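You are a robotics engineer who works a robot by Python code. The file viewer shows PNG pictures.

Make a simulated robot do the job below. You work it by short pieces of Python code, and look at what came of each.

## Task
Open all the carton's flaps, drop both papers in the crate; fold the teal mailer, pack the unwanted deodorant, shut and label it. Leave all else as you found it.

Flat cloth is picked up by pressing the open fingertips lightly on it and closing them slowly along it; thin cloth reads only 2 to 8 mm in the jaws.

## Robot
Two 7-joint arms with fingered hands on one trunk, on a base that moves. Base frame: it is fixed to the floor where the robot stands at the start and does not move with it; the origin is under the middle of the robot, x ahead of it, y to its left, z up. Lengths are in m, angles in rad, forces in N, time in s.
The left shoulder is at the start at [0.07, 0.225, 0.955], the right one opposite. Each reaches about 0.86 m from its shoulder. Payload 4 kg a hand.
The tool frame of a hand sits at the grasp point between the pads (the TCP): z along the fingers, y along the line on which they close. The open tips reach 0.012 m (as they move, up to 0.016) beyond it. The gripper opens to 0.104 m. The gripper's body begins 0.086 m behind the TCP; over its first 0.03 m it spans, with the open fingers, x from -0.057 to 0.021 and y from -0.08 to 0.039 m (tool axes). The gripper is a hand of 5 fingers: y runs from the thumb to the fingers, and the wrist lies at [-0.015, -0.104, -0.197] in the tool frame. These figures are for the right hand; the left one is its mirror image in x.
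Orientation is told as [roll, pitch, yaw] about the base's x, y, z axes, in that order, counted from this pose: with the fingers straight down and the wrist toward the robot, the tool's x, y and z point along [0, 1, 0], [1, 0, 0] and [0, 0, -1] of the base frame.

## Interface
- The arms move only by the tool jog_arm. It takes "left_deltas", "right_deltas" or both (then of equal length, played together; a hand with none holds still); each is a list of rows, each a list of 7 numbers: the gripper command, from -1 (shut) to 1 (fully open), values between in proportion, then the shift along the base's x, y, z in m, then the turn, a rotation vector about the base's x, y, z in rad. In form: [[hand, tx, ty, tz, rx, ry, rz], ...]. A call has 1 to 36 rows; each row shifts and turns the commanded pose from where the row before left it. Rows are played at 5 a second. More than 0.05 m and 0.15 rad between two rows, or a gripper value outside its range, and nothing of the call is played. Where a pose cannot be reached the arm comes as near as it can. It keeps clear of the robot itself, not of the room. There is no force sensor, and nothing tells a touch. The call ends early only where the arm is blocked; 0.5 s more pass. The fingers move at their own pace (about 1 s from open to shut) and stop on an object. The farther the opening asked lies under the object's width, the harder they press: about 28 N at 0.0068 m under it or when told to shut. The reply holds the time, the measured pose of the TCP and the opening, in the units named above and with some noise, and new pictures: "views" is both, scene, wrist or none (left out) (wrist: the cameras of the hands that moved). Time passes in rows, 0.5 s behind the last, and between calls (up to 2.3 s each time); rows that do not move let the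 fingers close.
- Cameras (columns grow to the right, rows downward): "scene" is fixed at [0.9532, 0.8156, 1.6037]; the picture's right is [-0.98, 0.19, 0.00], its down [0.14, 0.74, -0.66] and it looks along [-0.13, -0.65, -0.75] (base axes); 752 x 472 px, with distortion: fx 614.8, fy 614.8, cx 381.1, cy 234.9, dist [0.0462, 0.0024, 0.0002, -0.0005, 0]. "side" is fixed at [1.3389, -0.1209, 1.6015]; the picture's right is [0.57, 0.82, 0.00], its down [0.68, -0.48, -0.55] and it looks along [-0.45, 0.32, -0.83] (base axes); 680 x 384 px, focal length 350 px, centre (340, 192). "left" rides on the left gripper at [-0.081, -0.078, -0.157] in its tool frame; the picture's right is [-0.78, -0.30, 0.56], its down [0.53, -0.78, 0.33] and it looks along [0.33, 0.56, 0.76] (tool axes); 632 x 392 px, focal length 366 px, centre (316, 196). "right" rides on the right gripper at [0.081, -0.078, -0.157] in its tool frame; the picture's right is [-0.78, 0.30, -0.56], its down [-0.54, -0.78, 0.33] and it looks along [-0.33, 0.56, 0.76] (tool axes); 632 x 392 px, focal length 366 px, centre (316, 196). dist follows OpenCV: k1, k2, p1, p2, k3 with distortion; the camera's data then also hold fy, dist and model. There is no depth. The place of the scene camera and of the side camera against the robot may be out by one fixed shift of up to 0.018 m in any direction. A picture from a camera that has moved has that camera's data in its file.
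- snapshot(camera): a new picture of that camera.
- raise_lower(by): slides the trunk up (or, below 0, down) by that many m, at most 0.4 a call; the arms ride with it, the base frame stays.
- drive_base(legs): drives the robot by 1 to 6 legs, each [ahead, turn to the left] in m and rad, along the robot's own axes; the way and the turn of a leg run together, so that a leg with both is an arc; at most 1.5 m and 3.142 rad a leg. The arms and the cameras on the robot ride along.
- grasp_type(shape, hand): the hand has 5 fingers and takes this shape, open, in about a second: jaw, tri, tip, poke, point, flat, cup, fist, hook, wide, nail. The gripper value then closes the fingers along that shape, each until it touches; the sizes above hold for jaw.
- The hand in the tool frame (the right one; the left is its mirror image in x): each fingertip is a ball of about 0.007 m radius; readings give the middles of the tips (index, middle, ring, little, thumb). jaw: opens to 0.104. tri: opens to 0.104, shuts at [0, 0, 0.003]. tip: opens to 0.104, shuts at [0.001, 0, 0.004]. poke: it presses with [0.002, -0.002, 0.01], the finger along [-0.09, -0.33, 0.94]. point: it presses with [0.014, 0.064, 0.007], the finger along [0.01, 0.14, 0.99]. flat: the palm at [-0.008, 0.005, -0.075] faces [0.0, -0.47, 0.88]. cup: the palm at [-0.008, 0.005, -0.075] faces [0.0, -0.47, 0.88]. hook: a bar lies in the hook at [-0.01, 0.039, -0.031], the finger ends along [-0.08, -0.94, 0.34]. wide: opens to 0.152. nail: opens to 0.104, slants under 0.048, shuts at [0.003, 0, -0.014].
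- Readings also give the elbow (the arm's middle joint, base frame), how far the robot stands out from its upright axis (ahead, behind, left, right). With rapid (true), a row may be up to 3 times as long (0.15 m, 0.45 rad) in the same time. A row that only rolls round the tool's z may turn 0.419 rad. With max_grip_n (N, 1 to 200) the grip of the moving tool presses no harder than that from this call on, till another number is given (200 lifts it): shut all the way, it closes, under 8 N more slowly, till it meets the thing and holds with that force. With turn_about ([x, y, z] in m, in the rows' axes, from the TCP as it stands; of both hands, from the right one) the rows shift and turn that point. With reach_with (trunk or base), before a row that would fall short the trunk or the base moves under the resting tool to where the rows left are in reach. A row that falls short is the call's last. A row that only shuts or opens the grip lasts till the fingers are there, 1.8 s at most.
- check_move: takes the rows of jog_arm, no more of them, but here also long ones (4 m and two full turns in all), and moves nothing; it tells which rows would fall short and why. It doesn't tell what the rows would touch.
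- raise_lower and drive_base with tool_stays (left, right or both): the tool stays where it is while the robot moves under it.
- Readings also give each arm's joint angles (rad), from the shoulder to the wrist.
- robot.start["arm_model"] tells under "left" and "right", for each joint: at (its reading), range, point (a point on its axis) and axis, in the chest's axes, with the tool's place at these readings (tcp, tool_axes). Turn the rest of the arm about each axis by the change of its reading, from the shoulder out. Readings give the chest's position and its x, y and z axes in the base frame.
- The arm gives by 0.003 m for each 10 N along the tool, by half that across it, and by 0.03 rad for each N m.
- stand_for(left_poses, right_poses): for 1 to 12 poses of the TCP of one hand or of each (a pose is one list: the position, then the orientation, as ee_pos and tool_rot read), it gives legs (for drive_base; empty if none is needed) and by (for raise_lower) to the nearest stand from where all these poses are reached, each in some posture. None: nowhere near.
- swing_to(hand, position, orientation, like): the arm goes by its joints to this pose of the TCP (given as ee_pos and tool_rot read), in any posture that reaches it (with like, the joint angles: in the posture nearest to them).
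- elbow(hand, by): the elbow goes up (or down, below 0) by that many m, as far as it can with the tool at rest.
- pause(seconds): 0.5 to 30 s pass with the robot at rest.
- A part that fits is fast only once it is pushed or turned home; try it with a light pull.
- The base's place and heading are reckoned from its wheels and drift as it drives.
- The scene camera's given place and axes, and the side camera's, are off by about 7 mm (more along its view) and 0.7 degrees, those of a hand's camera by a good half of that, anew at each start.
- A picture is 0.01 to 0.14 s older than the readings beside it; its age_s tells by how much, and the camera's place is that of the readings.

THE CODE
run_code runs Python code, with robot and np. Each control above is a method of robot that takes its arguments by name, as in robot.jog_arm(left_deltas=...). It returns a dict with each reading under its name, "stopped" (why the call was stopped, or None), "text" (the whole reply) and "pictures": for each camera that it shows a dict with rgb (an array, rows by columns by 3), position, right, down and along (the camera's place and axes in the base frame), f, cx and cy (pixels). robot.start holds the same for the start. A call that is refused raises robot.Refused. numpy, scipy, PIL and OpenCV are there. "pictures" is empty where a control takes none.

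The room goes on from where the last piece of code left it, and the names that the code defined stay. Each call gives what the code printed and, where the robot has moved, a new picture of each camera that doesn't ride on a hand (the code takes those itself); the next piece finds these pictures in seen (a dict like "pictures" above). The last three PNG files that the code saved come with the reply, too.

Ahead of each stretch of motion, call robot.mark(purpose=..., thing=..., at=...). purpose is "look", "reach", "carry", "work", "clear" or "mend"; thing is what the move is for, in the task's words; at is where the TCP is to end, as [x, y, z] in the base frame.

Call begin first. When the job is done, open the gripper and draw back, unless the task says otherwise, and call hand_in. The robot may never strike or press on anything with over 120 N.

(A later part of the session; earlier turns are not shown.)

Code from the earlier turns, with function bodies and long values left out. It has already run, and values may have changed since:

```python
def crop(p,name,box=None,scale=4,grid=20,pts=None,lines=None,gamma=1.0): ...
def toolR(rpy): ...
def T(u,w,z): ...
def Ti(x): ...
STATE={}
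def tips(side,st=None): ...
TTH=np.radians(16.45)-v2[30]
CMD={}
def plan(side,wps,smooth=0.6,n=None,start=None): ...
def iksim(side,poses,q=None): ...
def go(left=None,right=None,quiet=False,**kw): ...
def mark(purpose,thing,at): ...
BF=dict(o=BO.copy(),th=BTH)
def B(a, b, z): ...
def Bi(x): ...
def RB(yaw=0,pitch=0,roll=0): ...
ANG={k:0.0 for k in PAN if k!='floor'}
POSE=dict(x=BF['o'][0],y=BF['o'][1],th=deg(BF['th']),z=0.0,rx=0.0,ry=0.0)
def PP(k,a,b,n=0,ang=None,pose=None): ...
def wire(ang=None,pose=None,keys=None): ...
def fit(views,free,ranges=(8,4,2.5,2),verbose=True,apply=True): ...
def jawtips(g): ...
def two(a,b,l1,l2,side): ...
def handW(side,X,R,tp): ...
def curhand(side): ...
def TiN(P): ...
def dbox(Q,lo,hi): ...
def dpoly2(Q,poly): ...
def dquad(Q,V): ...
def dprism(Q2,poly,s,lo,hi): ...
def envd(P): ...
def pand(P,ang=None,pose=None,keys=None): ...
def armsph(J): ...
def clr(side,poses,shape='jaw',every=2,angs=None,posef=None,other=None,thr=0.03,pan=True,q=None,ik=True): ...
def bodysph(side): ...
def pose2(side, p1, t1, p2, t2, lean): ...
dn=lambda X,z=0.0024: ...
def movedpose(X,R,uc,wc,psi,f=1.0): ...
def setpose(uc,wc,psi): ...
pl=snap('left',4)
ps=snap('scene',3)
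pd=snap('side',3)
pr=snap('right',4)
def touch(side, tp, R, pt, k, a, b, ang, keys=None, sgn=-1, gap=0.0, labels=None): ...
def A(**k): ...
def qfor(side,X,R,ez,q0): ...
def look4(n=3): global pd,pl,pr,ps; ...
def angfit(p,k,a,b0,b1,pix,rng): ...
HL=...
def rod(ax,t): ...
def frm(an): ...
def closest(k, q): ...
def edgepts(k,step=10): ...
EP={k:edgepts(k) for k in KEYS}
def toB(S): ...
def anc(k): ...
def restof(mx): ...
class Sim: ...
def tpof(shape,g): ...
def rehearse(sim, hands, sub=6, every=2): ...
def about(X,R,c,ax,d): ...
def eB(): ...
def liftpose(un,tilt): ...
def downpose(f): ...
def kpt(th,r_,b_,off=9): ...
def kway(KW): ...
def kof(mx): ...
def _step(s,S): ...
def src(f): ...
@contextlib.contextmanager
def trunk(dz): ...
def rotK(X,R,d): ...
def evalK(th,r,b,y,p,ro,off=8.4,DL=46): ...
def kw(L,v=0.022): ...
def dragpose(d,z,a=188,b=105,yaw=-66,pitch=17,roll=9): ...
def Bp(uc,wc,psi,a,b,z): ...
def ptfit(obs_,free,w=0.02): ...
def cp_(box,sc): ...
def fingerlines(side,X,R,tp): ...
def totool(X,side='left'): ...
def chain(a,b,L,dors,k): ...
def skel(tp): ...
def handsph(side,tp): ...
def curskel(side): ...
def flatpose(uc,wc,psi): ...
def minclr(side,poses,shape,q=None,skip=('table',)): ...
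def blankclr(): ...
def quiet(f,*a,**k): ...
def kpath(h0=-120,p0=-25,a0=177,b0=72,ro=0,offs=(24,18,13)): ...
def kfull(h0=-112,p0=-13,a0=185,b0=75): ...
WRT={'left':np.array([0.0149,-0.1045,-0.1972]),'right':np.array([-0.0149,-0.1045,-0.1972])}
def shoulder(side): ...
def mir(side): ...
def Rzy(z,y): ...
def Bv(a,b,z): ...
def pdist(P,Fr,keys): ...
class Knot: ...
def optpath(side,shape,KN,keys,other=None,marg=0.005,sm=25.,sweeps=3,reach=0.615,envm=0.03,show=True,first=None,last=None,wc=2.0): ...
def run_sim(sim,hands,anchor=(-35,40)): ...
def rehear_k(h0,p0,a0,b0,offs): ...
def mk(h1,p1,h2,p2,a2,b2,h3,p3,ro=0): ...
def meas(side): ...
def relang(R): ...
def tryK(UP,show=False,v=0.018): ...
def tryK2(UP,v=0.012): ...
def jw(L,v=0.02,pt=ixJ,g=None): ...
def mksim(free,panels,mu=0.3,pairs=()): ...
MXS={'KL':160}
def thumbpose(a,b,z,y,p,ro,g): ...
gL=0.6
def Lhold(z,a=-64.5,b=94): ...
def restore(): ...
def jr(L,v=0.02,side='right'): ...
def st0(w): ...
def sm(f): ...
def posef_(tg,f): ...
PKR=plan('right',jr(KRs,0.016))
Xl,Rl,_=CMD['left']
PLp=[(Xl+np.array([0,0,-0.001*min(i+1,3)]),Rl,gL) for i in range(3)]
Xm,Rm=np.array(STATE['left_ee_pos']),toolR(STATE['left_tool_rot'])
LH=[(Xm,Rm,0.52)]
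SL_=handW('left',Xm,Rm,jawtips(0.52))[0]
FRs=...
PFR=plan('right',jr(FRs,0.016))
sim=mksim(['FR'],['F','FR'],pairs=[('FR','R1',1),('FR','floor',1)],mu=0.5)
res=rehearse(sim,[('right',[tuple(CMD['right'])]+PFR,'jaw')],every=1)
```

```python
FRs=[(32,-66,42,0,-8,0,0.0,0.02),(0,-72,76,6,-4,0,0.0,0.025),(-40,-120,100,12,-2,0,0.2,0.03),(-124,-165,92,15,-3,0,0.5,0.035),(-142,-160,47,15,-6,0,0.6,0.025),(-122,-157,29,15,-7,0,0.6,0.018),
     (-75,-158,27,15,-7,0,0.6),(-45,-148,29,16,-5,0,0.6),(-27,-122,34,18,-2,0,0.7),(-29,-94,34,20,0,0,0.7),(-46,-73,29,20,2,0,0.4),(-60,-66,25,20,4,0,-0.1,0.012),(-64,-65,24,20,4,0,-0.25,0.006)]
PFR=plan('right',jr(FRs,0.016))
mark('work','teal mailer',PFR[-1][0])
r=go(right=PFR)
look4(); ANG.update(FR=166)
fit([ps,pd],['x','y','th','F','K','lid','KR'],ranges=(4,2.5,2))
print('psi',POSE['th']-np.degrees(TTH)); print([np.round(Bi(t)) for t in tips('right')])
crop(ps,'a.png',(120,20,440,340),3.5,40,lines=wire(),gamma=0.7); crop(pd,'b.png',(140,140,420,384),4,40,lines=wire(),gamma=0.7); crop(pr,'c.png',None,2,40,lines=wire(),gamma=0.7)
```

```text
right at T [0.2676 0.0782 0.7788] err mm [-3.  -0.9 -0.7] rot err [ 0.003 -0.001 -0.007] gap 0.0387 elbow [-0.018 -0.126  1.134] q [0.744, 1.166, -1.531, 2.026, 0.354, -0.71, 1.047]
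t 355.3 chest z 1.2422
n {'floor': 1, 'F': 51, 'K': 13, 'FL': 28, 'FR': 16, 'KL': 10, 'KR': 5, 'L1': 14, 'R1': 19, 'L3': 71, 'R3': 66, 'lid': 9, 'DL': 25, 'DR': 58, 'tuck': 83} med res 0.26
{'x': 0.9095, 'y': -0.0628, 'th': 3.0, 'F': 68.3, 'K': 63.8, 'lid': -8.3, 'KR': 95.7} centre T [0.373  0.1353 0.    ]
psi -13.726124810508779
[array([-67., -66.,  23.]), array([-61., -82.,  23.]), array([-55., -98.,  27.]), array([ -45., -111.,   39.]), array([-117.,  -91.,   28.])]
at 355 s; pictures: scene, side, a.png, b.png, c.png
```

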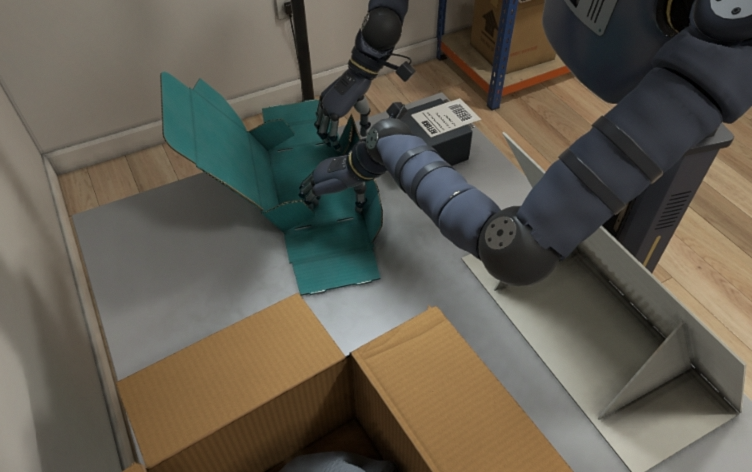

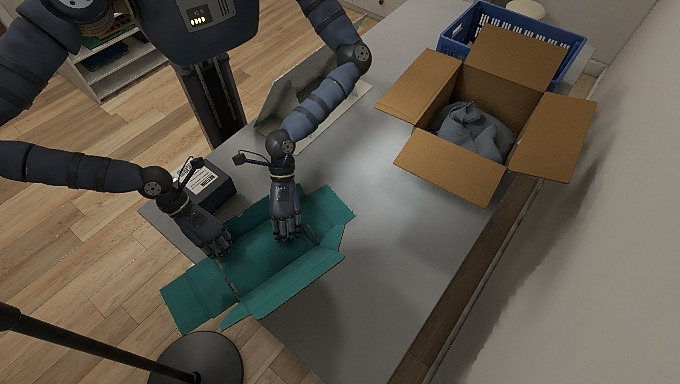

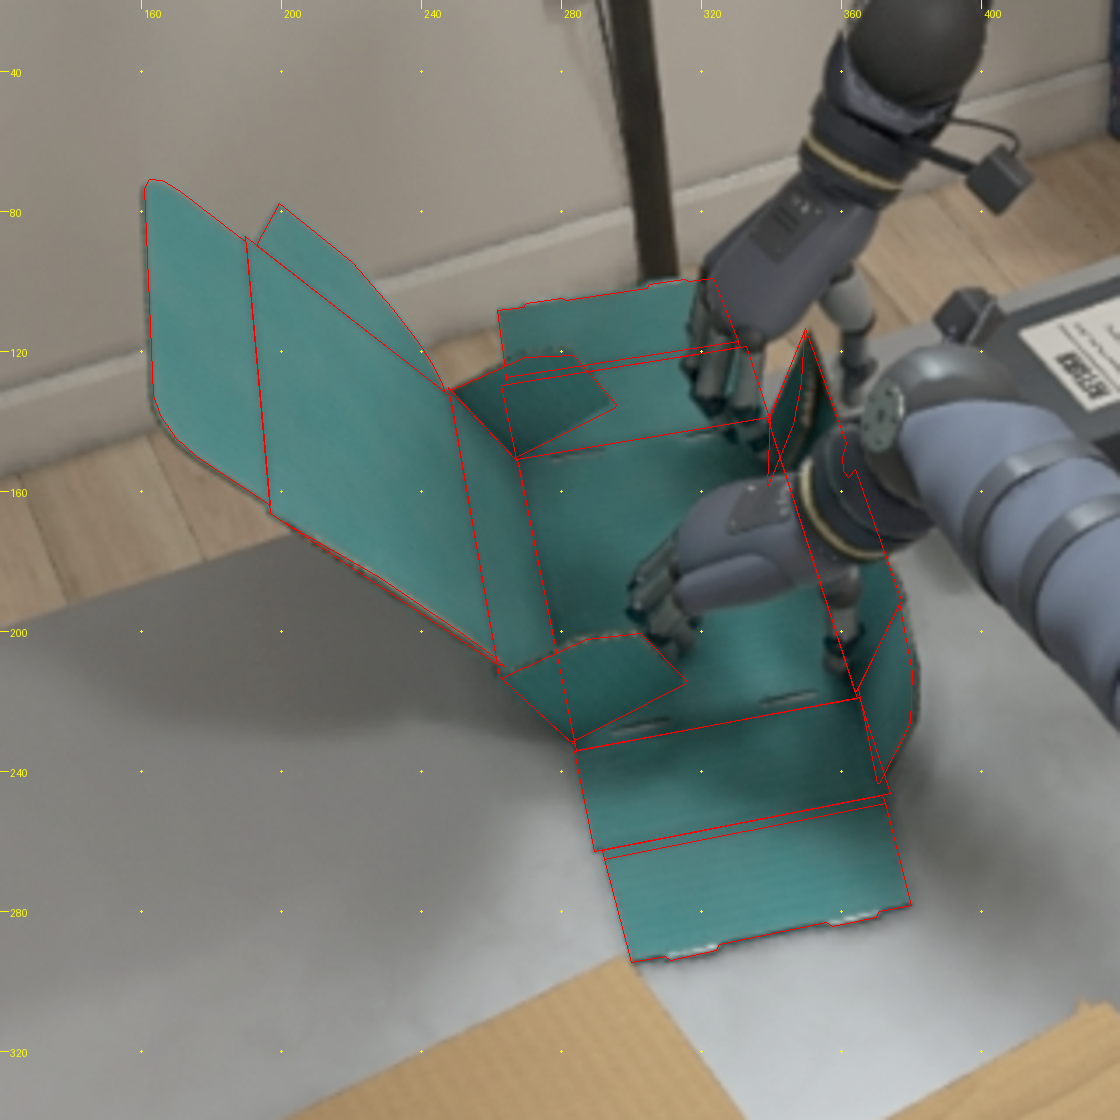

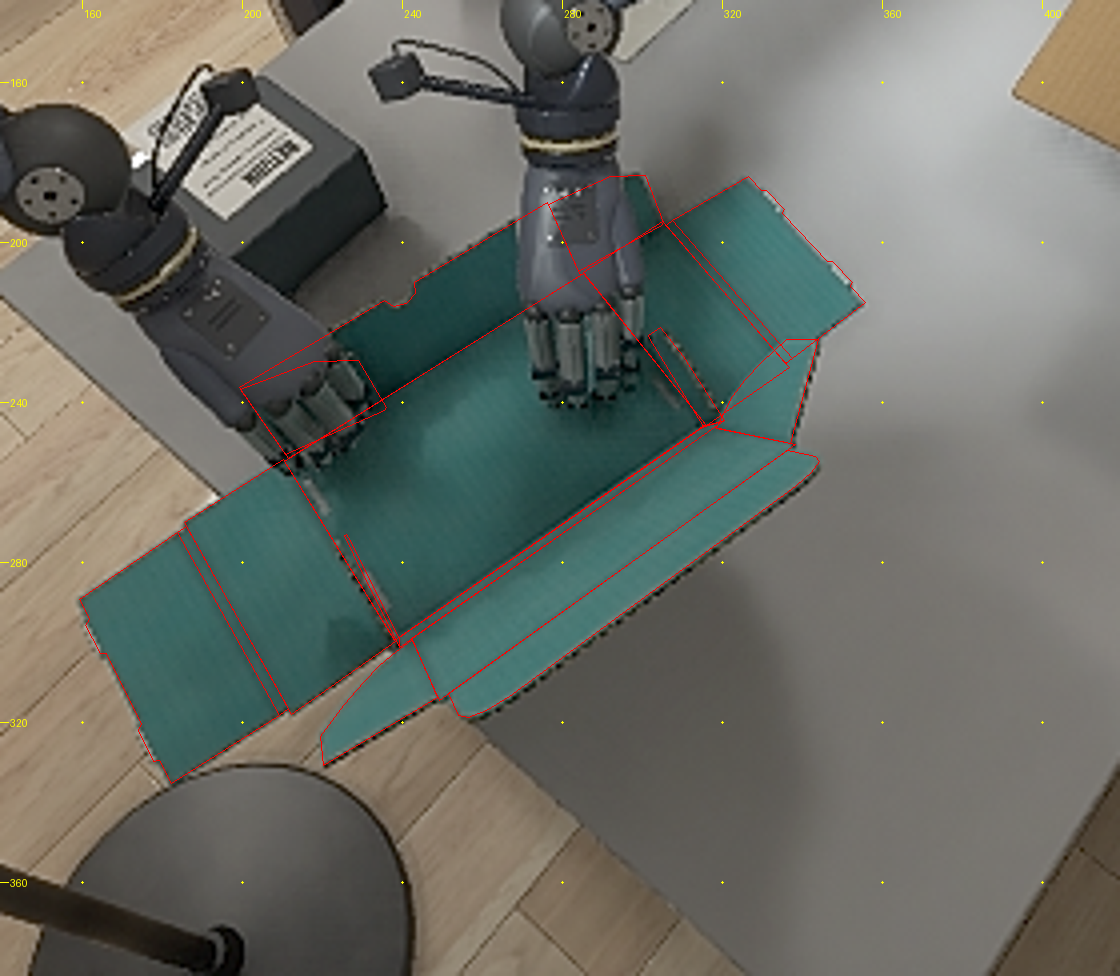

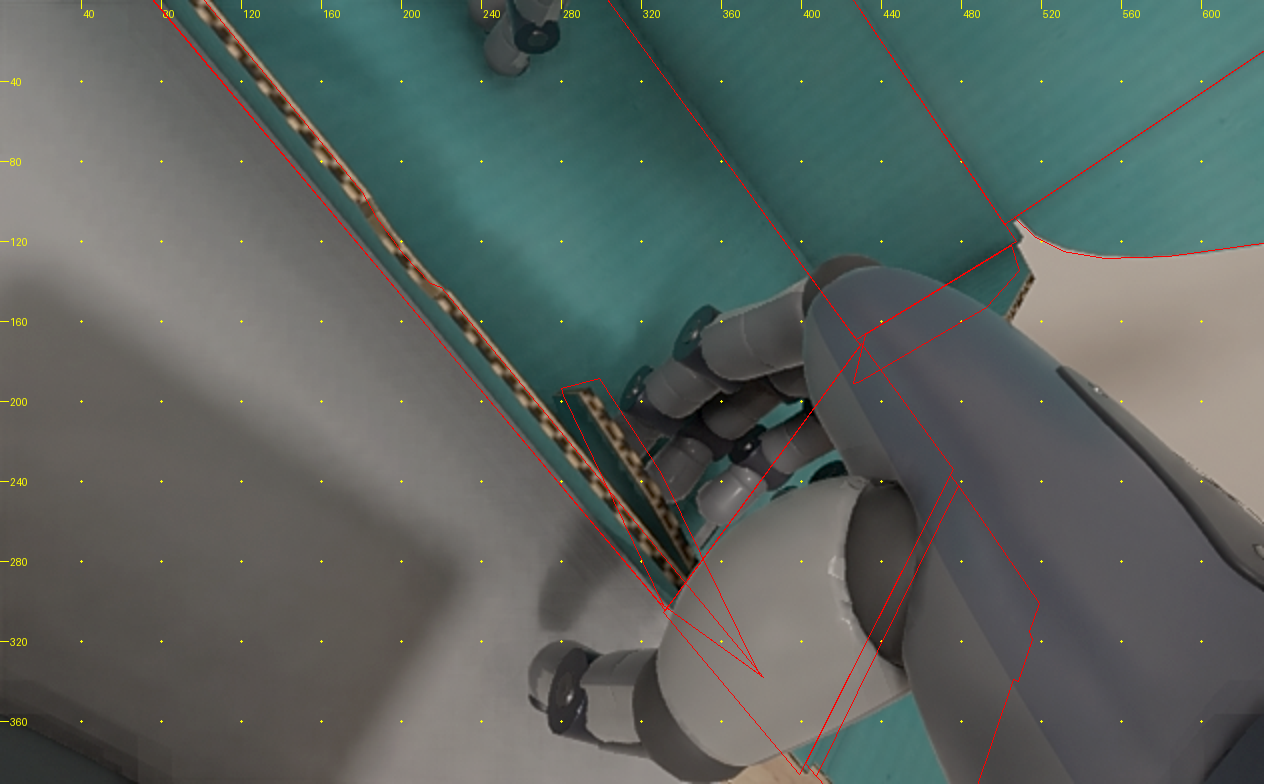

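```python
ANG.update(FR=96,KR=96); MXS.update(FR=171,KR=170)
for k,l in [(93,20),(93,28),(93,35)]:
    print(k,l); clr('left',[(Xm,Rm,0.52)],'jaw',angs=A(K=k,lid=l,tuck=4),thr=0.03)
    S=handW('left',Xm,Rm,jawtips(0.52)); o=iksim('left',[(Xm,Rm,0.52)]); AS=armsph(o[0][1]); SS=np.r_[S[0],AS]
    D=pand(SS[:,:3],A(K=k,lid=l,tuck=4),None); print({p:round(1e3*(D[p]-SS[:,3]).min()) for p in ('lid','tuck','DL','KL','K')})
for k,l in [(64,-8),(75,-2),(85,5),(93,12),(93,22),(93,33)]:
    print(k,l,np.round(Bi(PP('tuck',350,-50,0,A(K=k,lid=l,tuck=2),POSE))),np.round(Bi(PP('tuck',320,-50,0,A(K=k,lid=l,tuck=2),POSE))))
```

```text
93 20
0 [0.357 0.218 0.764] q [ 0.84  0.22 -1.56  1.52  0.36 -0.94  1.02] | table/middle 2, guide/arm 23, floor/middle 0, F/thumb -7, FL/thumbM 0, KL/littleP 7
{'lid': 31, 'tuck': 72, 'DL': 26, 'KL': 7, 'K': 31}
93 28
0 [0.357 0.218 0.764] q [ 0.84  0.22 -1.56  1.52  0.36 -0.94  1.02] | table/middle 2, guide/arm 23, floor/middle 0, F/thumb -7, FL/thumbM 0, KL/littleP 7
{'lid': 29, 'tuck': 51, 'DL': 20, 'KL': 7, 'K': 31}
93 35
0 [0.357 0.218 0.764] q [ 0.84  0.22 -1.56  1.52  0.36 -0.94  1.02] | table/middle 2, guide/arm 23, floor/middle 0, F/thumb -7, FL/thumbM 0, KL/littleP 7
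{'lid': 24, 'tuck': 32, 'DL': 10, 'KL': 7, 'K': 31}
64 -8 [218. -50. 236.] [202. -50. 211.]
75 -2 [150. -50. 266.] [143. -50. 237.]
85 5 [ 78. -50. 277.] [ 79. -50. 247.]
93 12 [ 14. -50. 269.] [ 23. -50. 241.]
93 22 [-19. -50. 257.] [ -6. -50. 230.]
93 33 [-54. -50. 236.] [-35. -50. 212.]
at 355 s; pictures: none, as the robot has not moved
```

```python
LPs=[(-48,-68,40,20,3,0,0.15,0.015),(-40,-70,100,20,0,0,0.2,0.028),(40,-62,200,16,-5,0,0.2,0.045),(150,-55,272,12,-8,0,0.2,0.045),(236,-52,268,10,-8,0,0.1,0.035),(246,-50,222,10,-8,0,0.1,0.022),
     (215,-50,222,12,-8,0,0.1,0.022),(156,-50,240,16,-10,0,0.1,0.028),(88,-50,250,22,-13,0,0.1,0.028),(30,-50,245,30,-16,0,0.1,0.028),(-4,-50,236,35,-18,0,0.1,0.02),(-30,-50,219,38,-20,0,0.1,0.012)]
PLP=plan('right',jr(LPs,0.02))
sim=mksim(['K','lid','tuck'],['K','lid','tuck','DR'],pairs=[('KR','floor',1),('KL','floor',1),('KL','L1',1)],mu=0.5); sim.rest['K']=70; sim.rest['lid']=0
res=rehearse(sim,[('right',[tuple(CMD['right'])]+PLP,'jaw')],every=1)
clr('right',PLP,'jaw',every=1,other=SL_,angs=[A(**{k:r[k] for k in('K','lid','tuck')}) for r in res[1:]])
```

```text
0 K 70 lid -0 tuck 0 | F [0 0 0] 
1 K 70 lid 0 tuck 0 | F [0 0 0] 
2 K 70 lid 0 tuck 0 | F [0 0 0] 
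3 K 70 lid 0 tuck 0 | F [0 0 0] 
4 K 70 lid 0 tuck 0 | F [0 0 0] 
5 K 70 lid 0 tuck 0 | F [0 0 0] 
6 K 70 lid 0 tuck 0 | F [0 0 0] 
7 K 70 lid 0 tuck 0 | F [0 0 0] 
8 K 70 lid 0 tuck 0 | F [0 0 0] 
9 K 70 lid 0 tuck 0 | F [0 0 0] 
10 K 70 lid 0 tuck 0 | F [0 0 0] 
11 K 70 lid 0 tuck 0 | F [0 0 0] 
12 K 70 lid 0 tuck 0 | F [0 0 0] 
13 K 70 lid -0 tuck 0 | F [0 0 0] 
14 K 67 lid -1 tuck -0 | F [0 0 0] 
15 K 65 lid -2 tuck -0 | F [0 0 0] 
16 K 67 lid -1 tuck -0 | F [0 0 0] 
17 K 70 lid 0 tuck 0 | F [0 0 0] 
18 K 70 lid 0 tuck 0 | F [0 0 0] 
19 K 74 lid 2 tuck 0 | F [0 0 0] 
20 K 78 lid 3 tuck 1 | F [0 0 0] 
21 K 83 lid 5 tuck 1 | F [0 0 0] 
22 K 88 lid 7 tuck 1 | F [0 0 0] tuck/Rindex 0
23 K 92 lid 10 tuck 1 | F [-1  0  0] tuck/Rindex 1
24 K 92 lid 17 tuck 2 | F [-1  0  0] tuck/Rindex 1, KR/floor 1, KL/floor 1
25 K 92 lid 23 tuck 2 | F [-1  0  0] tuck/Rindex 1, KR/floor 1, KL/floor 1
26 K 92 lid 27 tuck 2 | F [-1  0  0] tuck/Rindex 1, KR/floor 1, KL/floor 1
27 K 92 lid 31 tuck 2 | F [-1  0 -1] tuck/Rindex 1, KR/floor 1, KL/floor 1
28 K 92 lid 34 tuck 2 | F [-1  0 -1] tuck/Rindex 1, KR/floor 1, KL/floor 1
29 K 92 lid 34 tuck 2 | F [-1  0 -1] tuck/Rindex 1, KR/floor 1, KL/floor 1
rest {'K': 70, 'lid': 13, 'tuck': 0}
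0 [0.271 0.077 0.781] q [ 0.76  1.17 -1.53  2.03  0.37 -0.71  1.03] | FR/littleM -9
1 [0.273 0.074 0.791] q [ 0.77  1.19 -1.53  2.04  0.39 -0.71  1.02] | FR/littleM -6
2 [0.276 0.07  0.81 ] q [ 0.8   1.22 -1.52  2.09  0.42 -0.71  1.  ] | F/thumb 7, FR/ring -1
3 [0.279 0.068 0.837] q [ 0.84  1.27 -1.5   2.14  0.46 -0.73  0.99] | FR/ring 6
4 [0.292 0.065 0.866] q [ 0.89  1.29 -1.48  2.17  0.52 -0.76  0.96] | 
5 [0.318 0.063 0.899] q [ 0.97  1.28 -1.44  2.17  0.62 -0.81  0.92] | 
6 [0.346 0.059 0.932] q [ 1.04  1.25 -1.4   2.15  0.71 -0.86  0.89] | 
7 [0.377 0.055 0.961] q [ 1.11  1.2  -1.36  2.1   0.78 -0.91  0.85] | 
8 [0.413 0.05  0.985] q [ 1.18  1.13 -1.34  2.    0.85 -0.95  0.81] | 
9 [0.449 0.044 1.007] q [ 1.23  1.05 -1.32  1.89  0.89 -0.98  0.77] | 
10 [0.485 0.038 1.018] q [ 1.27  0.97 -1.31  1.76  0.92 -0.98  0.72] | tuck/index 2
11 [0.519 0.032 1.018] q [ 1.29  0.88 -1.31  1.62  0.95 -0.96  0.67] | 
12 [0.547 0.027 1.012] q [ 1.3   0.81 -1.32  1.48  0.96 -0.93  0.62] | tuck/thumb -0
13 [0.558 0.025 0.996] q [ 1.28  0.77 -1.32  1.42  0.95 -0.9   0.6 ] | tuck/thumb -0
14 [0.56  0.025 0.978] q [ 1.26  0.76 -1.33  1.4   0.93 -0.86  0.61] | tuck/thumb -0
15 [0.547 0.028 0.971] q [ 1.24  0.8  -1.34  1.45  0.92 -0.85  0.62] | tuck/thumb -0
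16 [0.524 0.033 0.974] q [ 1.22  0.86 -1.33  1.56  0.9  -0.85  0.65] | tuck/thumb 6
17 [0.499 0.038 0.981] q [ 1.21  0.94 -1.33  1.68  0.89 -0.85  0.67] | tuck/indexM 4
18 [0.473 0.043 0.987] q [ 1.19  1.01 -1.32  1.8   0.88 -0.84  0.69] | tuck/indexM 0
19 [0.447 0.048 0.991] q [ 1.17  1.09 -1.32  1.91  0.87 -0.81  0.69] | tuck/indexM -0
20 [0.421 0.053 0.994] q [ 1.14  1.17 -1.32  2.    0.86 -0.76  0.69] | tuck/indexM -0
21 [0.395 0.058 0.993] q [ 1.11  1.25 -1.33  2.08  0.85 -0.69  0.67] | tuck/index -0
22 [0.369 0.062 0.99 ] q [ 1.08  1.33 -1.34  2.15  0.86 -0.59  0.62] | tuck/index -0
23 [0.348 0.066 0.985] q [ 1.05  1.4  -1.36  2.19  0.86 -0.5   0.57] | tuck/index -0
24 [0.331 0.069 0.979] q [ 1.02  1.45 -1.39  2.22  0.87 -0.42  0.52] | tuck/index -0
25 [0.319 0.071 0.973] q [ 1.    1.48 -1.41  2.23  0.84 -0.35  0.51] | tuck/index -0
26 [0.31  0.073 0.966] q [ 0.97  1.5  -1.42  2.24  0.8  -0.3   0.52] | tuck/index -0
27 [0.304 0.074 0.961] q [ 0.95  1.52 -1.43  2.24  0.77 -0.26  0.53] | tuck/index -0
28 [0.303 0.074 0.96 ] q [ 0.95  1.52 -1.43  2.24  0.76 -0.26  0.53] | tuck/index -0
at 355 s; pictures: none, as the robot has not moved
```

```python
LPs=[(-50,-68,42,20,3,0,0.15,0.015),(-44,-70,104,20,0,0,0.25,0.028),(40,-62,205,16,-5,0,0.3,0.045),(150,-55,276,12,-6,0,0.3,0.045),(238,-52,270,10,-6,0,0.3,0.035),(248,-50,222,10,-6,0,0.3,0.022),
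     (215,-50,220,12,-8,0,0.2,0.022),(156,-50,238,16,-10,0,0.1,0.028),(88,-50,248,22,-13,0,0.1,0.028),(30,-50,243,30,-16,0,0.1,0.028),(-4,-50,234,35,-18,0,0.1,0.02),(-28,-50,218,38,-20,0,0.1,0.012)]
PLP=plan('right',jr(LPs,0.02))
mark('work','teal mailer',PLP[-1][0])
r=go(right=PLP)
look4(); ANG.update(K=93,lid=32,tuck=2)
fit([ps,pd],['x','y','th','F','K','lid','tuck'],ranges=(6,4,2.5,2))
print('psi',POSE['th']-np.degrees(TTH)); print([np.round(Bi(t)) for t in tips('right')])
crop(ps,'a.png',(120,20,440,340),3.5,40,lines=wire(),gamma=0.7); crop(pd,'b.png',(140,140,420,384),4,40,lines=wire(),gamma=0.7)
```

```text
right at T [0.302  0.0742 0.9567] err mm [-2.9 -0.3 -2.4] rot err [ 0.006  0.    -0.002] gap 0.0564 elbow [-0.095 -0.143  1.22 ] q [0.942, 1.522, -1.435, 2.243, 0.745, -0.246, 0.548]
t 361.5 chest z 1.2406
n {'floor': 75, 'F': 22, 'K': 131, 'FL': 29, 'FR': 6, 'KL': 10, 'KR': 10, 'L1': 24, 'R1': 23, 'L3': 74, 'R3': 51, 'lid': 36, 'DR': 39, 'tuck': 51, 'DL': 5} med res 0.29
{'x': 0.9095, 'y': -0.0625, 'th': 2.9, 'F': 68.4, 'K': 89.6, 'lid': 38.6, 'tuck': -4.3} centre T [0.3731 0.1356 0.    ]
psi -13.814330593827368
[array([-29., -50., 215.]), array([-21., -64., 215.]), array([-10., -78., 220.]), array([ -5., -91., 228.]), array([-80., -96., 192.])]
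at 362 s; pictures: scene, side, a.png, b.png
```

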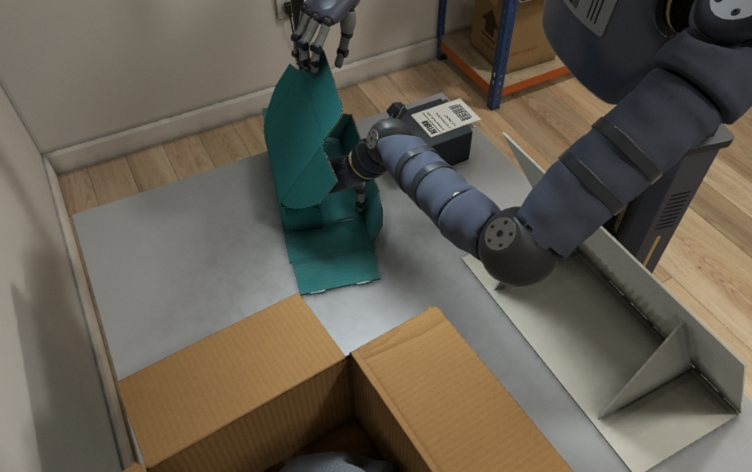

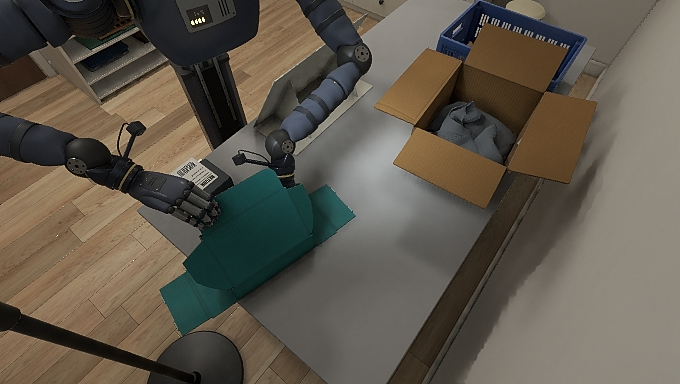

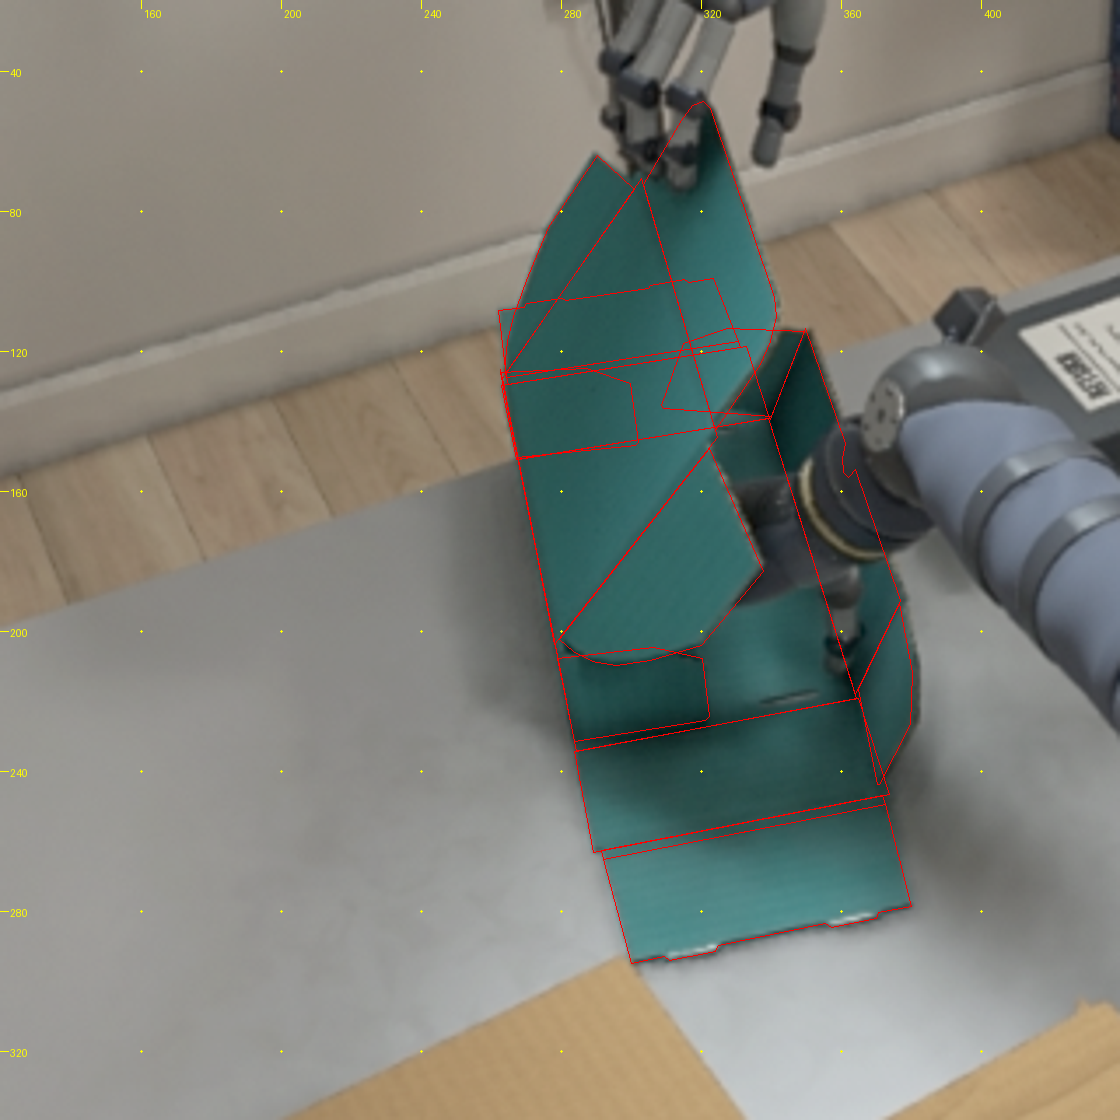

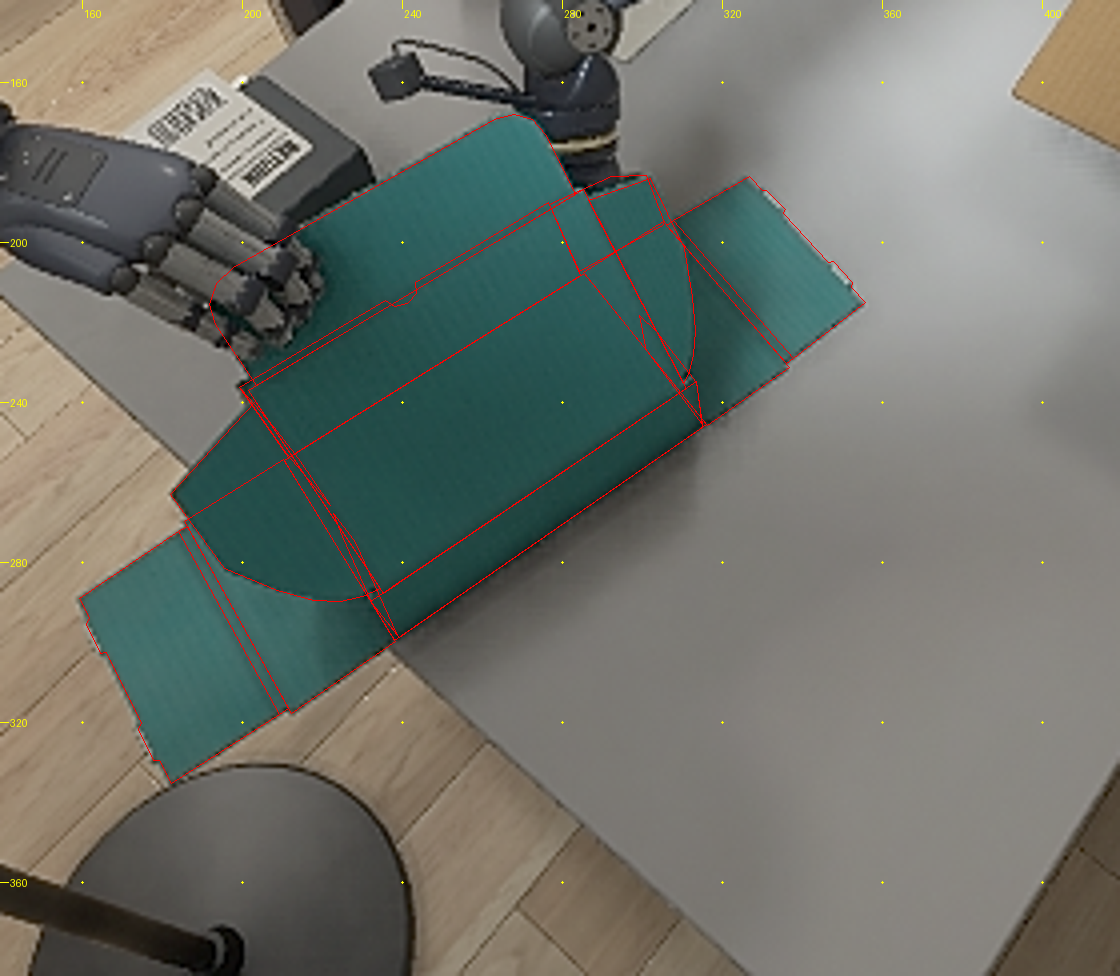

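```python
LB=[(-4,-50,236,35,-18,0,0.1,0.016),(30,-52,247,33,-16,0,0.1,0.018),(70,-56,254,32,-14,0,0.3,0.018),(96,-62,256,32,-13,0,0.4,0.016)]
PLB=plan('right',jr(LB,0.02))
mark('clear','teal mailer',PLB[-1][0])
r=go(right=PLB)
look4(); ANG.update(K=80,lid=15,tuck=-2); MXS['lid']=39
fit([ps,pd],['K','lid','tuck'],ranges=(10,6,4,2.5,2)); fit([ps,pd],['x','y','th','F','K','lid','tuck','DR','DL','KR','KL','FR'],ranges=(2.5,2))
print('psi',POSE['th']-np.degrees(TTH)); print([np.round(Bi(t)) for t in tips('right')])
crop(ps,'a.png',(120,20,440,340),3.5,40,lines=wire(),gamma=0.7); crop(pd,'b.png',(140,140,420,384),4,40,lines=wire(),gamma=0.7); crop(pl,'c.png',None,2,40,lines=wire(),gamma=0.7)
```

```text
right at T [0.4124 0.0338 0.9985] err mm [-0.3  0.4 -1. ] rot err [ 0.007 -0.    -0.002] gap 0.0718 elbow [-0.009 -0.144  1.202] q [1.187, 1.253, -1.361, 1.929, 1.23, -0.602, 0.234]
t 363.8 chest z 1.2438
n {'floor': 40, 'F': 47, 'K': 90, 'FL': 29, 'FR': 17, 'KL': 10, 'KR': 2, 'L1': 24, 'L3': 73, 'R3': 65, 'lid': 43, 'DL': 3, 'DR': 27, 'tuck': 26, 'R1': 20} med res 0.33
{'K': 81.7, 'lid': 15.3, 'tuck': -2.7} centre T [0.3731 0.1356 0.    ]
n {'floor': 41, 'F': 47, 'K': 91, 'FL': 29, 'FR': 9, 'KL': 10, 'KR': 2, 'L1': 24, 'L3': 76, 'R3': 65, 'lid': 45, 'DL': 2, 'DR': 30, 'tuck': 27, 'R1': 19} med res 0.28
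{'x': 0.9098, 'y': -0.0632, 'th': 3.0, 'F': 68.0, 'K': 81.8, 'lid': 15.0, 'tuck': -1.9, 'DR': 1.1, 'DL': 34.0, 'KR': 96.0, 'KL': 88.0, 'FR': 97.4} centre T [0.3732 0.1348 0.    ]
psi -13.710324822807848
[array([ 95., -61., 254.]), array([105., -76., 254.]), array([113., -91., 258.]), array([ 120., -103.,  272.]), array([  27., -110.,  235.])]
at 364 s; pictures: scene, side, a.png, b.png, c.png
```

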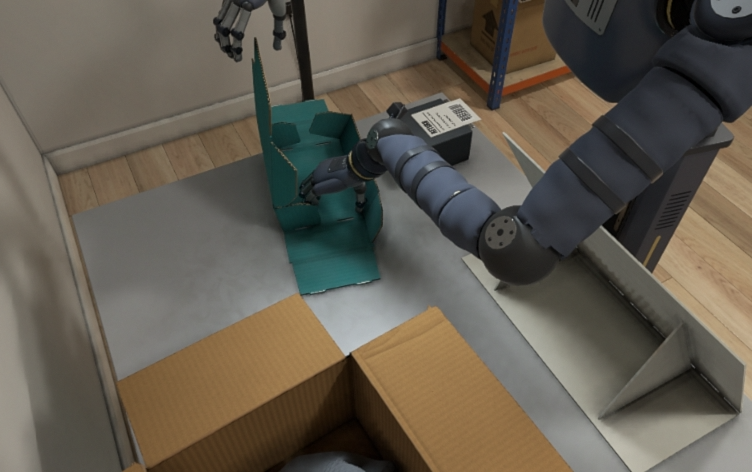

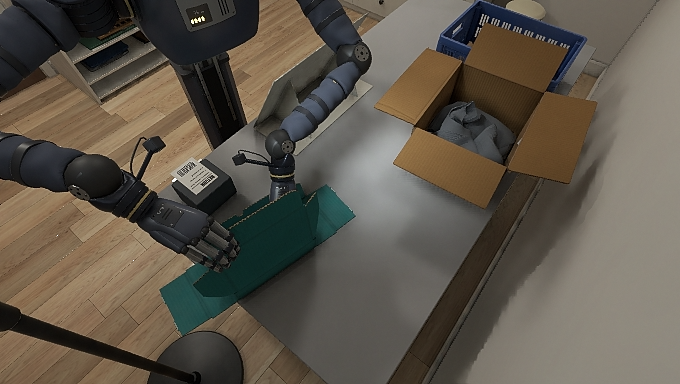

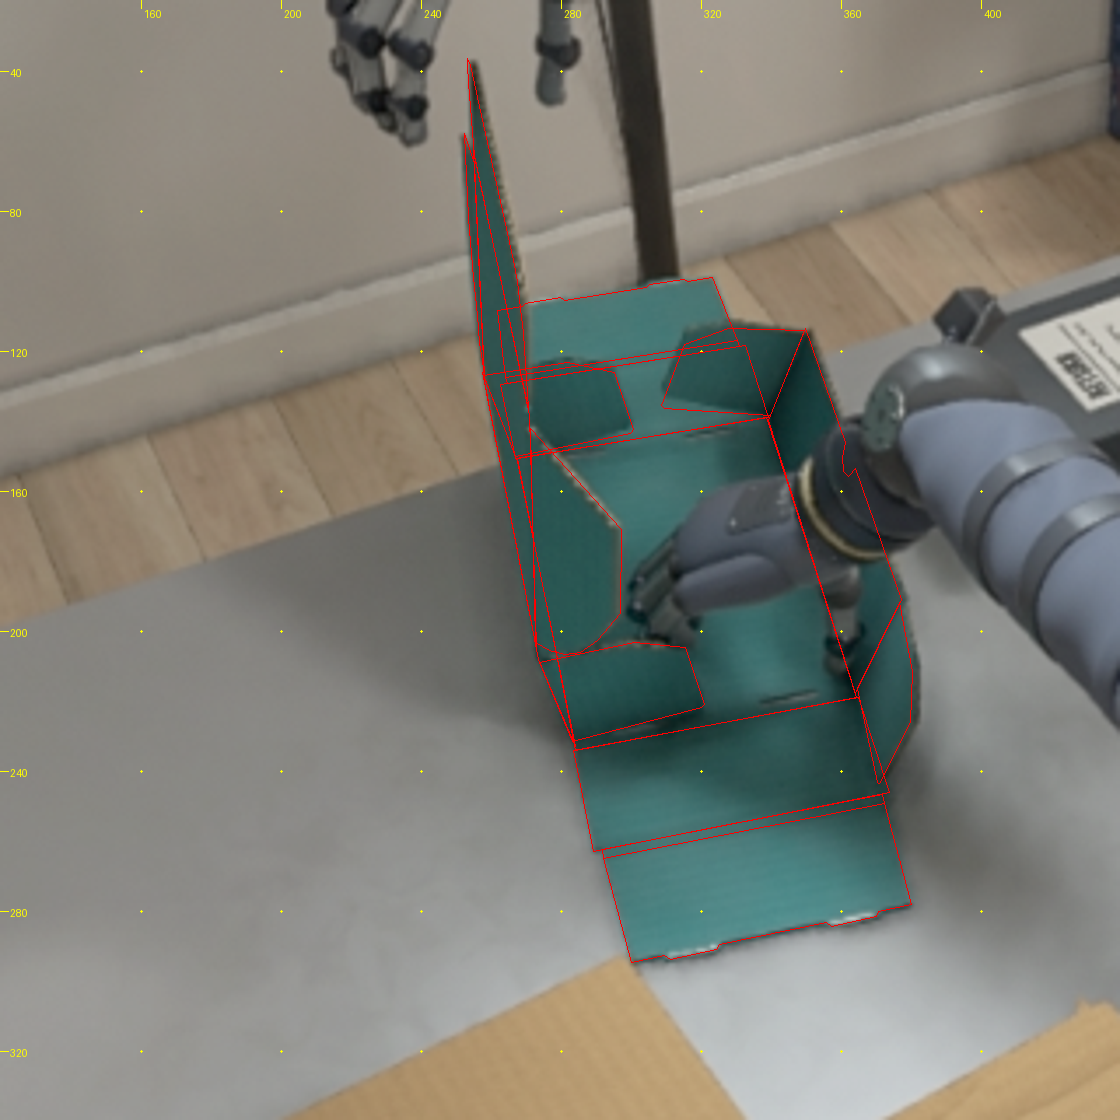

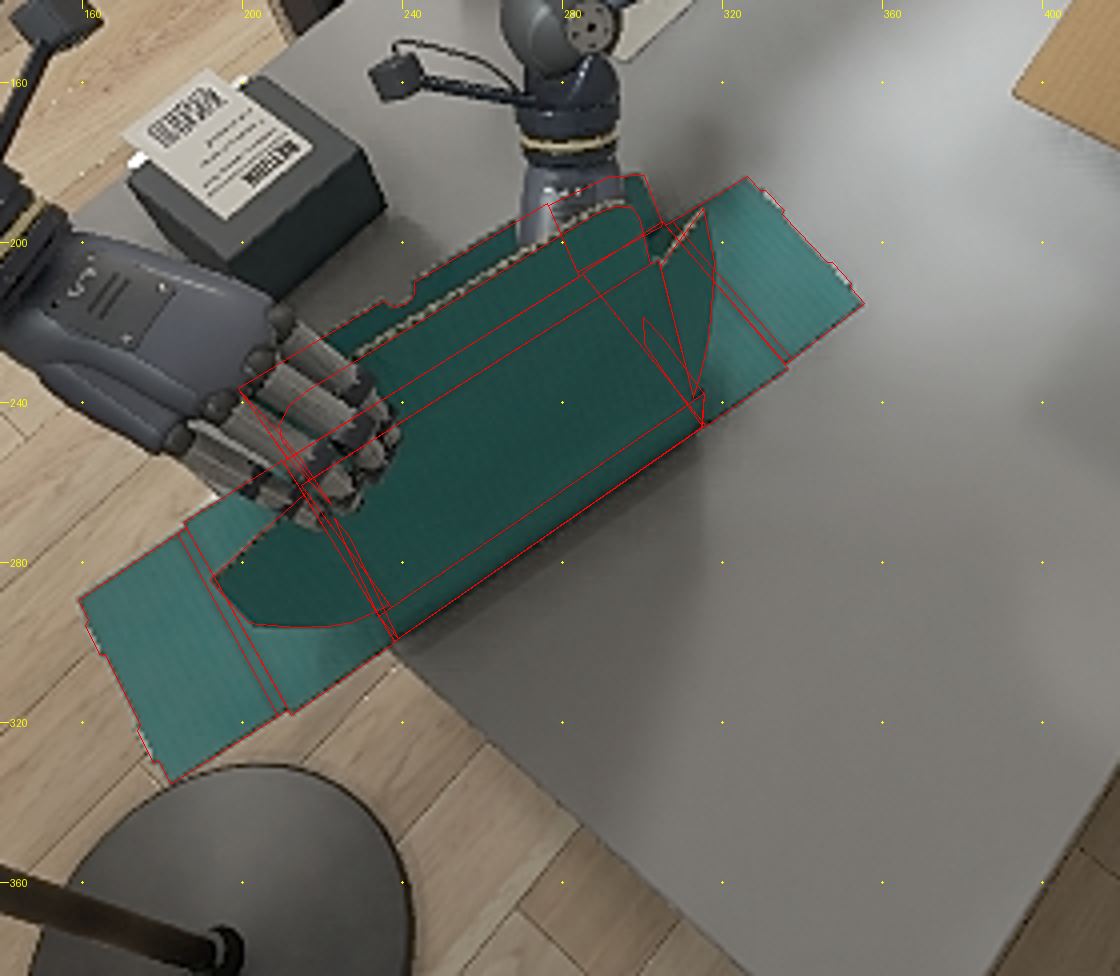

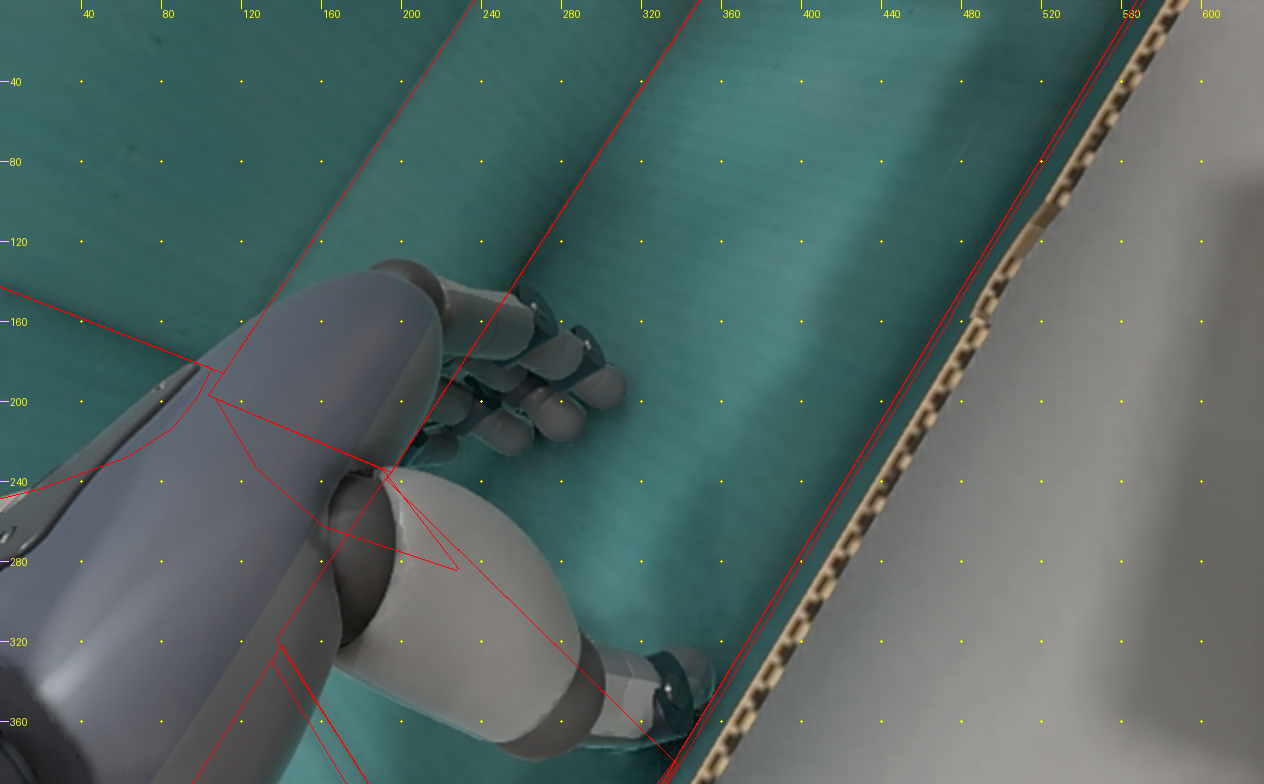

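```python
POSE_now=dict(POSE); BF_now={k:(v.copy() if hasattr(v,'copy') else v) for k,v in BF.items()}
for g in (1,0.3,-0.4,-1):
    F_=skel(jawtips(g)); print(g,'index',np.round(np.array(F_[0])*1e3).tolist(),'thumb',np.round(np.array(F_[4])*1e3).tolist())
r=src(envd); print(r if r else '')
r=src(iksim); print(r if r else '')
r=src(armsph); print(r if r else '')
r=src(restof); print(r if r else ''); r=src(kof); print(r if r else ''); print(HL); print({k:v.shape for k,v in EP.items()})
print(shoulder('right'),Ti(shoulder('right')),Bi(T(0.22,-0.275,0.75)))
```

```text
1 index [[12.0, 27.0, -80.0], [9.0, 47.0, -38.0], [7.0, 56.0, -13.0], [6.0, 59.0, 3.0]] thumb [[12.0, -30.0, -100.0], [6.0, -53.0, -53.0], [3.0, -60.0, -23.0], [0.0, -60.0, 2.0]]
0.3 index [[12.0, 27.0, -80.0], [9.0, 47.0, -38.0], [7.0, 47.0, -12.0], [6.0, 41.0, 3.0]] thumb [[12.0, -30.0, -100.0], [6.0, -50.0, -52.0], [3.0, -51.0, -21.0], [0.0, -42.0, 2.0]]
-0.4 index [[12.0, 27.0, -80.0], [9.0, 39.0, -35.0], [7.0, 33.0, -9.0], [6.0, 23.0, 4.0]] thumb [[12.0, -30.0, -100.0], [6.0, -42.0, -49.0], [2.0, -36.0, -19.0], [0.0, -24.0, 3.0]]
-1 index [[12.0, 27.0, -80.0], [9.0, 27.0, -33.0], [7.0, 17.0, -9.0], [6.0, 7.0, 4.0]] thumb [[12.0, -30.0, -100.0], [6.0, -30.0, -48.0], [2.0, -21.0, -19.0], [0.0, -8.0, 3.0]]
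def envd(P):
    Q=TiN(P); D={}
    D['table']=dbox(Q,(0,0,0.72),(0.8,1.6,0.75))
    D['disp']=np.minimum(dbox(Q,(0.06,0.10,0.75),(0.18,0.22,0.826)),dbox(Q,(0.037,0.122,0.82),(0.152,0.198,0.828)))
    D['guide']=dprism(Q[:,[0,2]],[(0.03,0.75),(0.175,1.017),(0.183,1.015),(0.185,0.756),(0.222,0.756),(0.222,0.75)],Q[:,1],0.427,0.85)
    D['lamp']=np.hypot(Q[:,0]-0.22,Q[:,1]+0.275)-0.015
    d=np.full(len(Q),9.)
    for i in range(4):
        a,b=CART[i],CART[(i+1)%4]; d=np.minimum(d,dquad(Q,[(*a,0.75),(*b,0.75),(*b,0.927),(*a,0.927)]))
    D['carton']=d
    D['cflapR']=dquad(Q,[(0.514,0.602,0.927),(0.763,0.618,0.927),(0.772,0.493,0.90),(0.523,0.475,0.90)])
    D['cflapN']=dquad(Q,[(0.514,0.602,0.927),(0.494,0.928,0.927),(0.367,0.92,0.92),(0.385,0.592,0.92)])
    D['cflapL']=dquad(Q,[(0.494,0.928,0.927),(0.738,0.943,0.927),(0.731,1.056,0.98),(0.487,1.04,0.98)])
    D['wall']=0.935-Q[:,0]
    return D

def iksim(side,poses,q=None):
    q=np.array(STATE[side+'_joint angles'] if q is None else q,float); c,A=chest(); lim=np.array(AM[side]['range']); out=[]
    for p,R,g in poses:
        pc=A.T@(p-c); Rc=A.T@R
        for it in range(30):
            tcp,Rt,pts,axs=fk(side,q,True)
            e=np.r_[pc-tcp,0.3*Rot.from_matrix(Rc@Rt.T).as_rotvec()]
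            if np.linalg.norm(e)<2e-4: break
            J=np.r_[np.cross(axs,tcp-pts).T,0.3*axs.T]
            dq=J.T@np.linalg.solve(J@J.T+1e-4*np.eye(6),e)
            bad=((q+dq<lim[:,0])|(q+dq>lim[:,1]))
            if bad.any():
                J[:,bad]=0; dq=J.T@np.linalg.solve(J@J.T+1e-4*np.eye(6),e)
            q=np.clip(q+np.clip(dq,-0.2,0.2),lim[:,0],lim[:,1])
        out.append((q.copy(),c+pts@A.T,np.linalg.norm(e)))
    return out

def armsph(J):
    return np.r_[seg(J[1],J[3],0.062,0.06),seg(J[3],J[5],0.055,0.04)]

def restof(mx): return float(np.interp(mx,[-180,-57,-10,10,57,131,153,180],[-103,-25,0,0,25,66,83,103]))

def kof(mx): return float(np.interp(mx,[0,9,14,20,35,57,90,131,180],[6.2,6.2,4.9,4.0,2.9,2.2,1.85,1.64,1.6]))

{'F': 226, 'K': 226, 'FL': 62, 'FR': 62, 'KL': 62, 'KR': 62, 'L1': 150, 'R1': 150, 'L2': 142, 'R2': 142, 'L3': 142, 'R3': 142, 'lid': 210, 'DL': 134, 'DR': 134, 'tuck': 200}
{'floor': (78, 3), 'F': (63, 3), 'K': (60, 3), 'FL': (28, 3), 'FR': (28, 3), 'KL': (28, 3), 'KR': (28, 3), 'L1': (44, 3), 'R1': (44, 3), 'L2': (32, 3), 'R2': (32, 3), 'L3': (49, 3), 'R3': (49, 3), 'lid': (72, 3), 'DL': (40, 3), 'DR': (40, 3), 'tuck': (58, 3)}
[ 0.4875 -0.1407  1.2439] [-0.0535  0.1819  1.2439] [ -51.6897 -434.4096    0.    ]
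at 364 s; pictures: none, as the robot has not moved
```

```python
shR=shoulder('right'); tp1=jawtips(1.0)
def under(h,p,ro,a,b,g=1.0,gap=0.004):
    R=RB(h,p,ro); tp=jawtips(g); X=B(a,b,-70)-R@tp[0]
    for it in range(200):
        S,L=handW('right',X,R,tp); D=pand(S[:,:3],None,None); d=np.minimum(D['R3'],D['R1'])-S[:,3]
        if d.min()<gap: break
        X=X+[0,0,0.001]
    return X,R,L[d.argmin()],Bi(S[d.argmin(),:3])
for h in (20,35,50):
  for p in (-30,-40):
    for ro in (0,20):
        a_,b_=(-25,-222) if h<30 else ((-22,-215) if h<45 else (-15,-212))
        X,R,l,c_=under(h,p,ro,a_,b_)
        e,c,o=minclr('right',[(X,R,1.0)],'jaw',skip=())
        print(h,p,ro,l,np.round(c_),'tip z',round(Bi(X+R@tp1[0])[2]),'reach %.3f'%np.linalg.norm(X+R@WRT['right']-shR),'ik %.3f'%e,c,np.round(o[0][0],2))
```

```text
20 -30 0 middleP [ -74. -257.  -13.] tip z -66 reach 0.569 ik 0.000 {'table': (1, 'cam')} [ 0.09  0.98 -1.08  1.08  0.85  0.67  0.2 ]
20 -30 20 indexP [ -74. -262.  -11.] tip z -59 reach 0.618 ik 0.000 {} [ 0.6   0.86 -2.1   0.67  1.1   1.17  0.71]
20 -40 0 middleP [ -72. -256.  -13.] tip z -54 reach 0.594 ik 0.000 {'table': (0, 'cam')} [ 0.28  0.92 -1.49  0.9   1.12  1.03  0.15]
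20 -40 20 indexP [ -73. -259.  -12.] tip z -45 reach 0.638 ik 0.000 {} [ 0.43  0.7  -1.9   0.33  1.07  1.39  0.78]
35 -30 0 palm [ -65. -265.  -14.] tip z -69 reach 0.607 ik 0.000 {} [ 0.6   0.91 -1.99  0.78  1.04  1.04  0.36]
35 -30 20 indexP [ -59. -266.  -10.] tip z -58 reach 0.656 ik 0.016 {} [ 0.65  0.72 -2.39  0.36  1.11  1.38  0.87]
35 -40 0 middleP [ -58. -260.  -13.] tip z -54 reach 0.630 ik 0.000 {} [ 0.44  0.78 -1.76  0.5   0.94  1.26  0.45]
35 -40 20 middleP [ -29. -262.  -13.] tip z -45 reach 0.677 ik 0.043 {} [ 0.67  0.83 -2.22  0.59  1.04  1.37  0.69]
50 -30 0 palm [ -64. -261.  -14.] tip z -70 reach 0.650 ik 0.007 {} [ 0.56  0.66 -2.12  0.17  0.87  1.35  0.67]
50 -30 20 indexP [ -36. -267.  -12.] tip z -57 reach 0.698 ik 0.067 {'lamp': (-16, 'wrist')} [ 0.88  0.87 -2.34  0.7   0.75  1.24  0.77]
50 -40 0 middleP [ -35. -261.  -13.] tip z -54 reach 0.672 ik 0.034 {} [ 0.59  0.8  -1.97  0.49  0.84  1.32  0.51]
50 -40 20 middleP [ -10. -259.  -13.] tip z -45 reach 0.720 ik 0.087 {'lamp': (-13, 'wrist')} [ 0.9   0.85 -2.47  0.74  0.95  1.36  0.64]
at 364 s; pictures: none, as the robot has not moved
```

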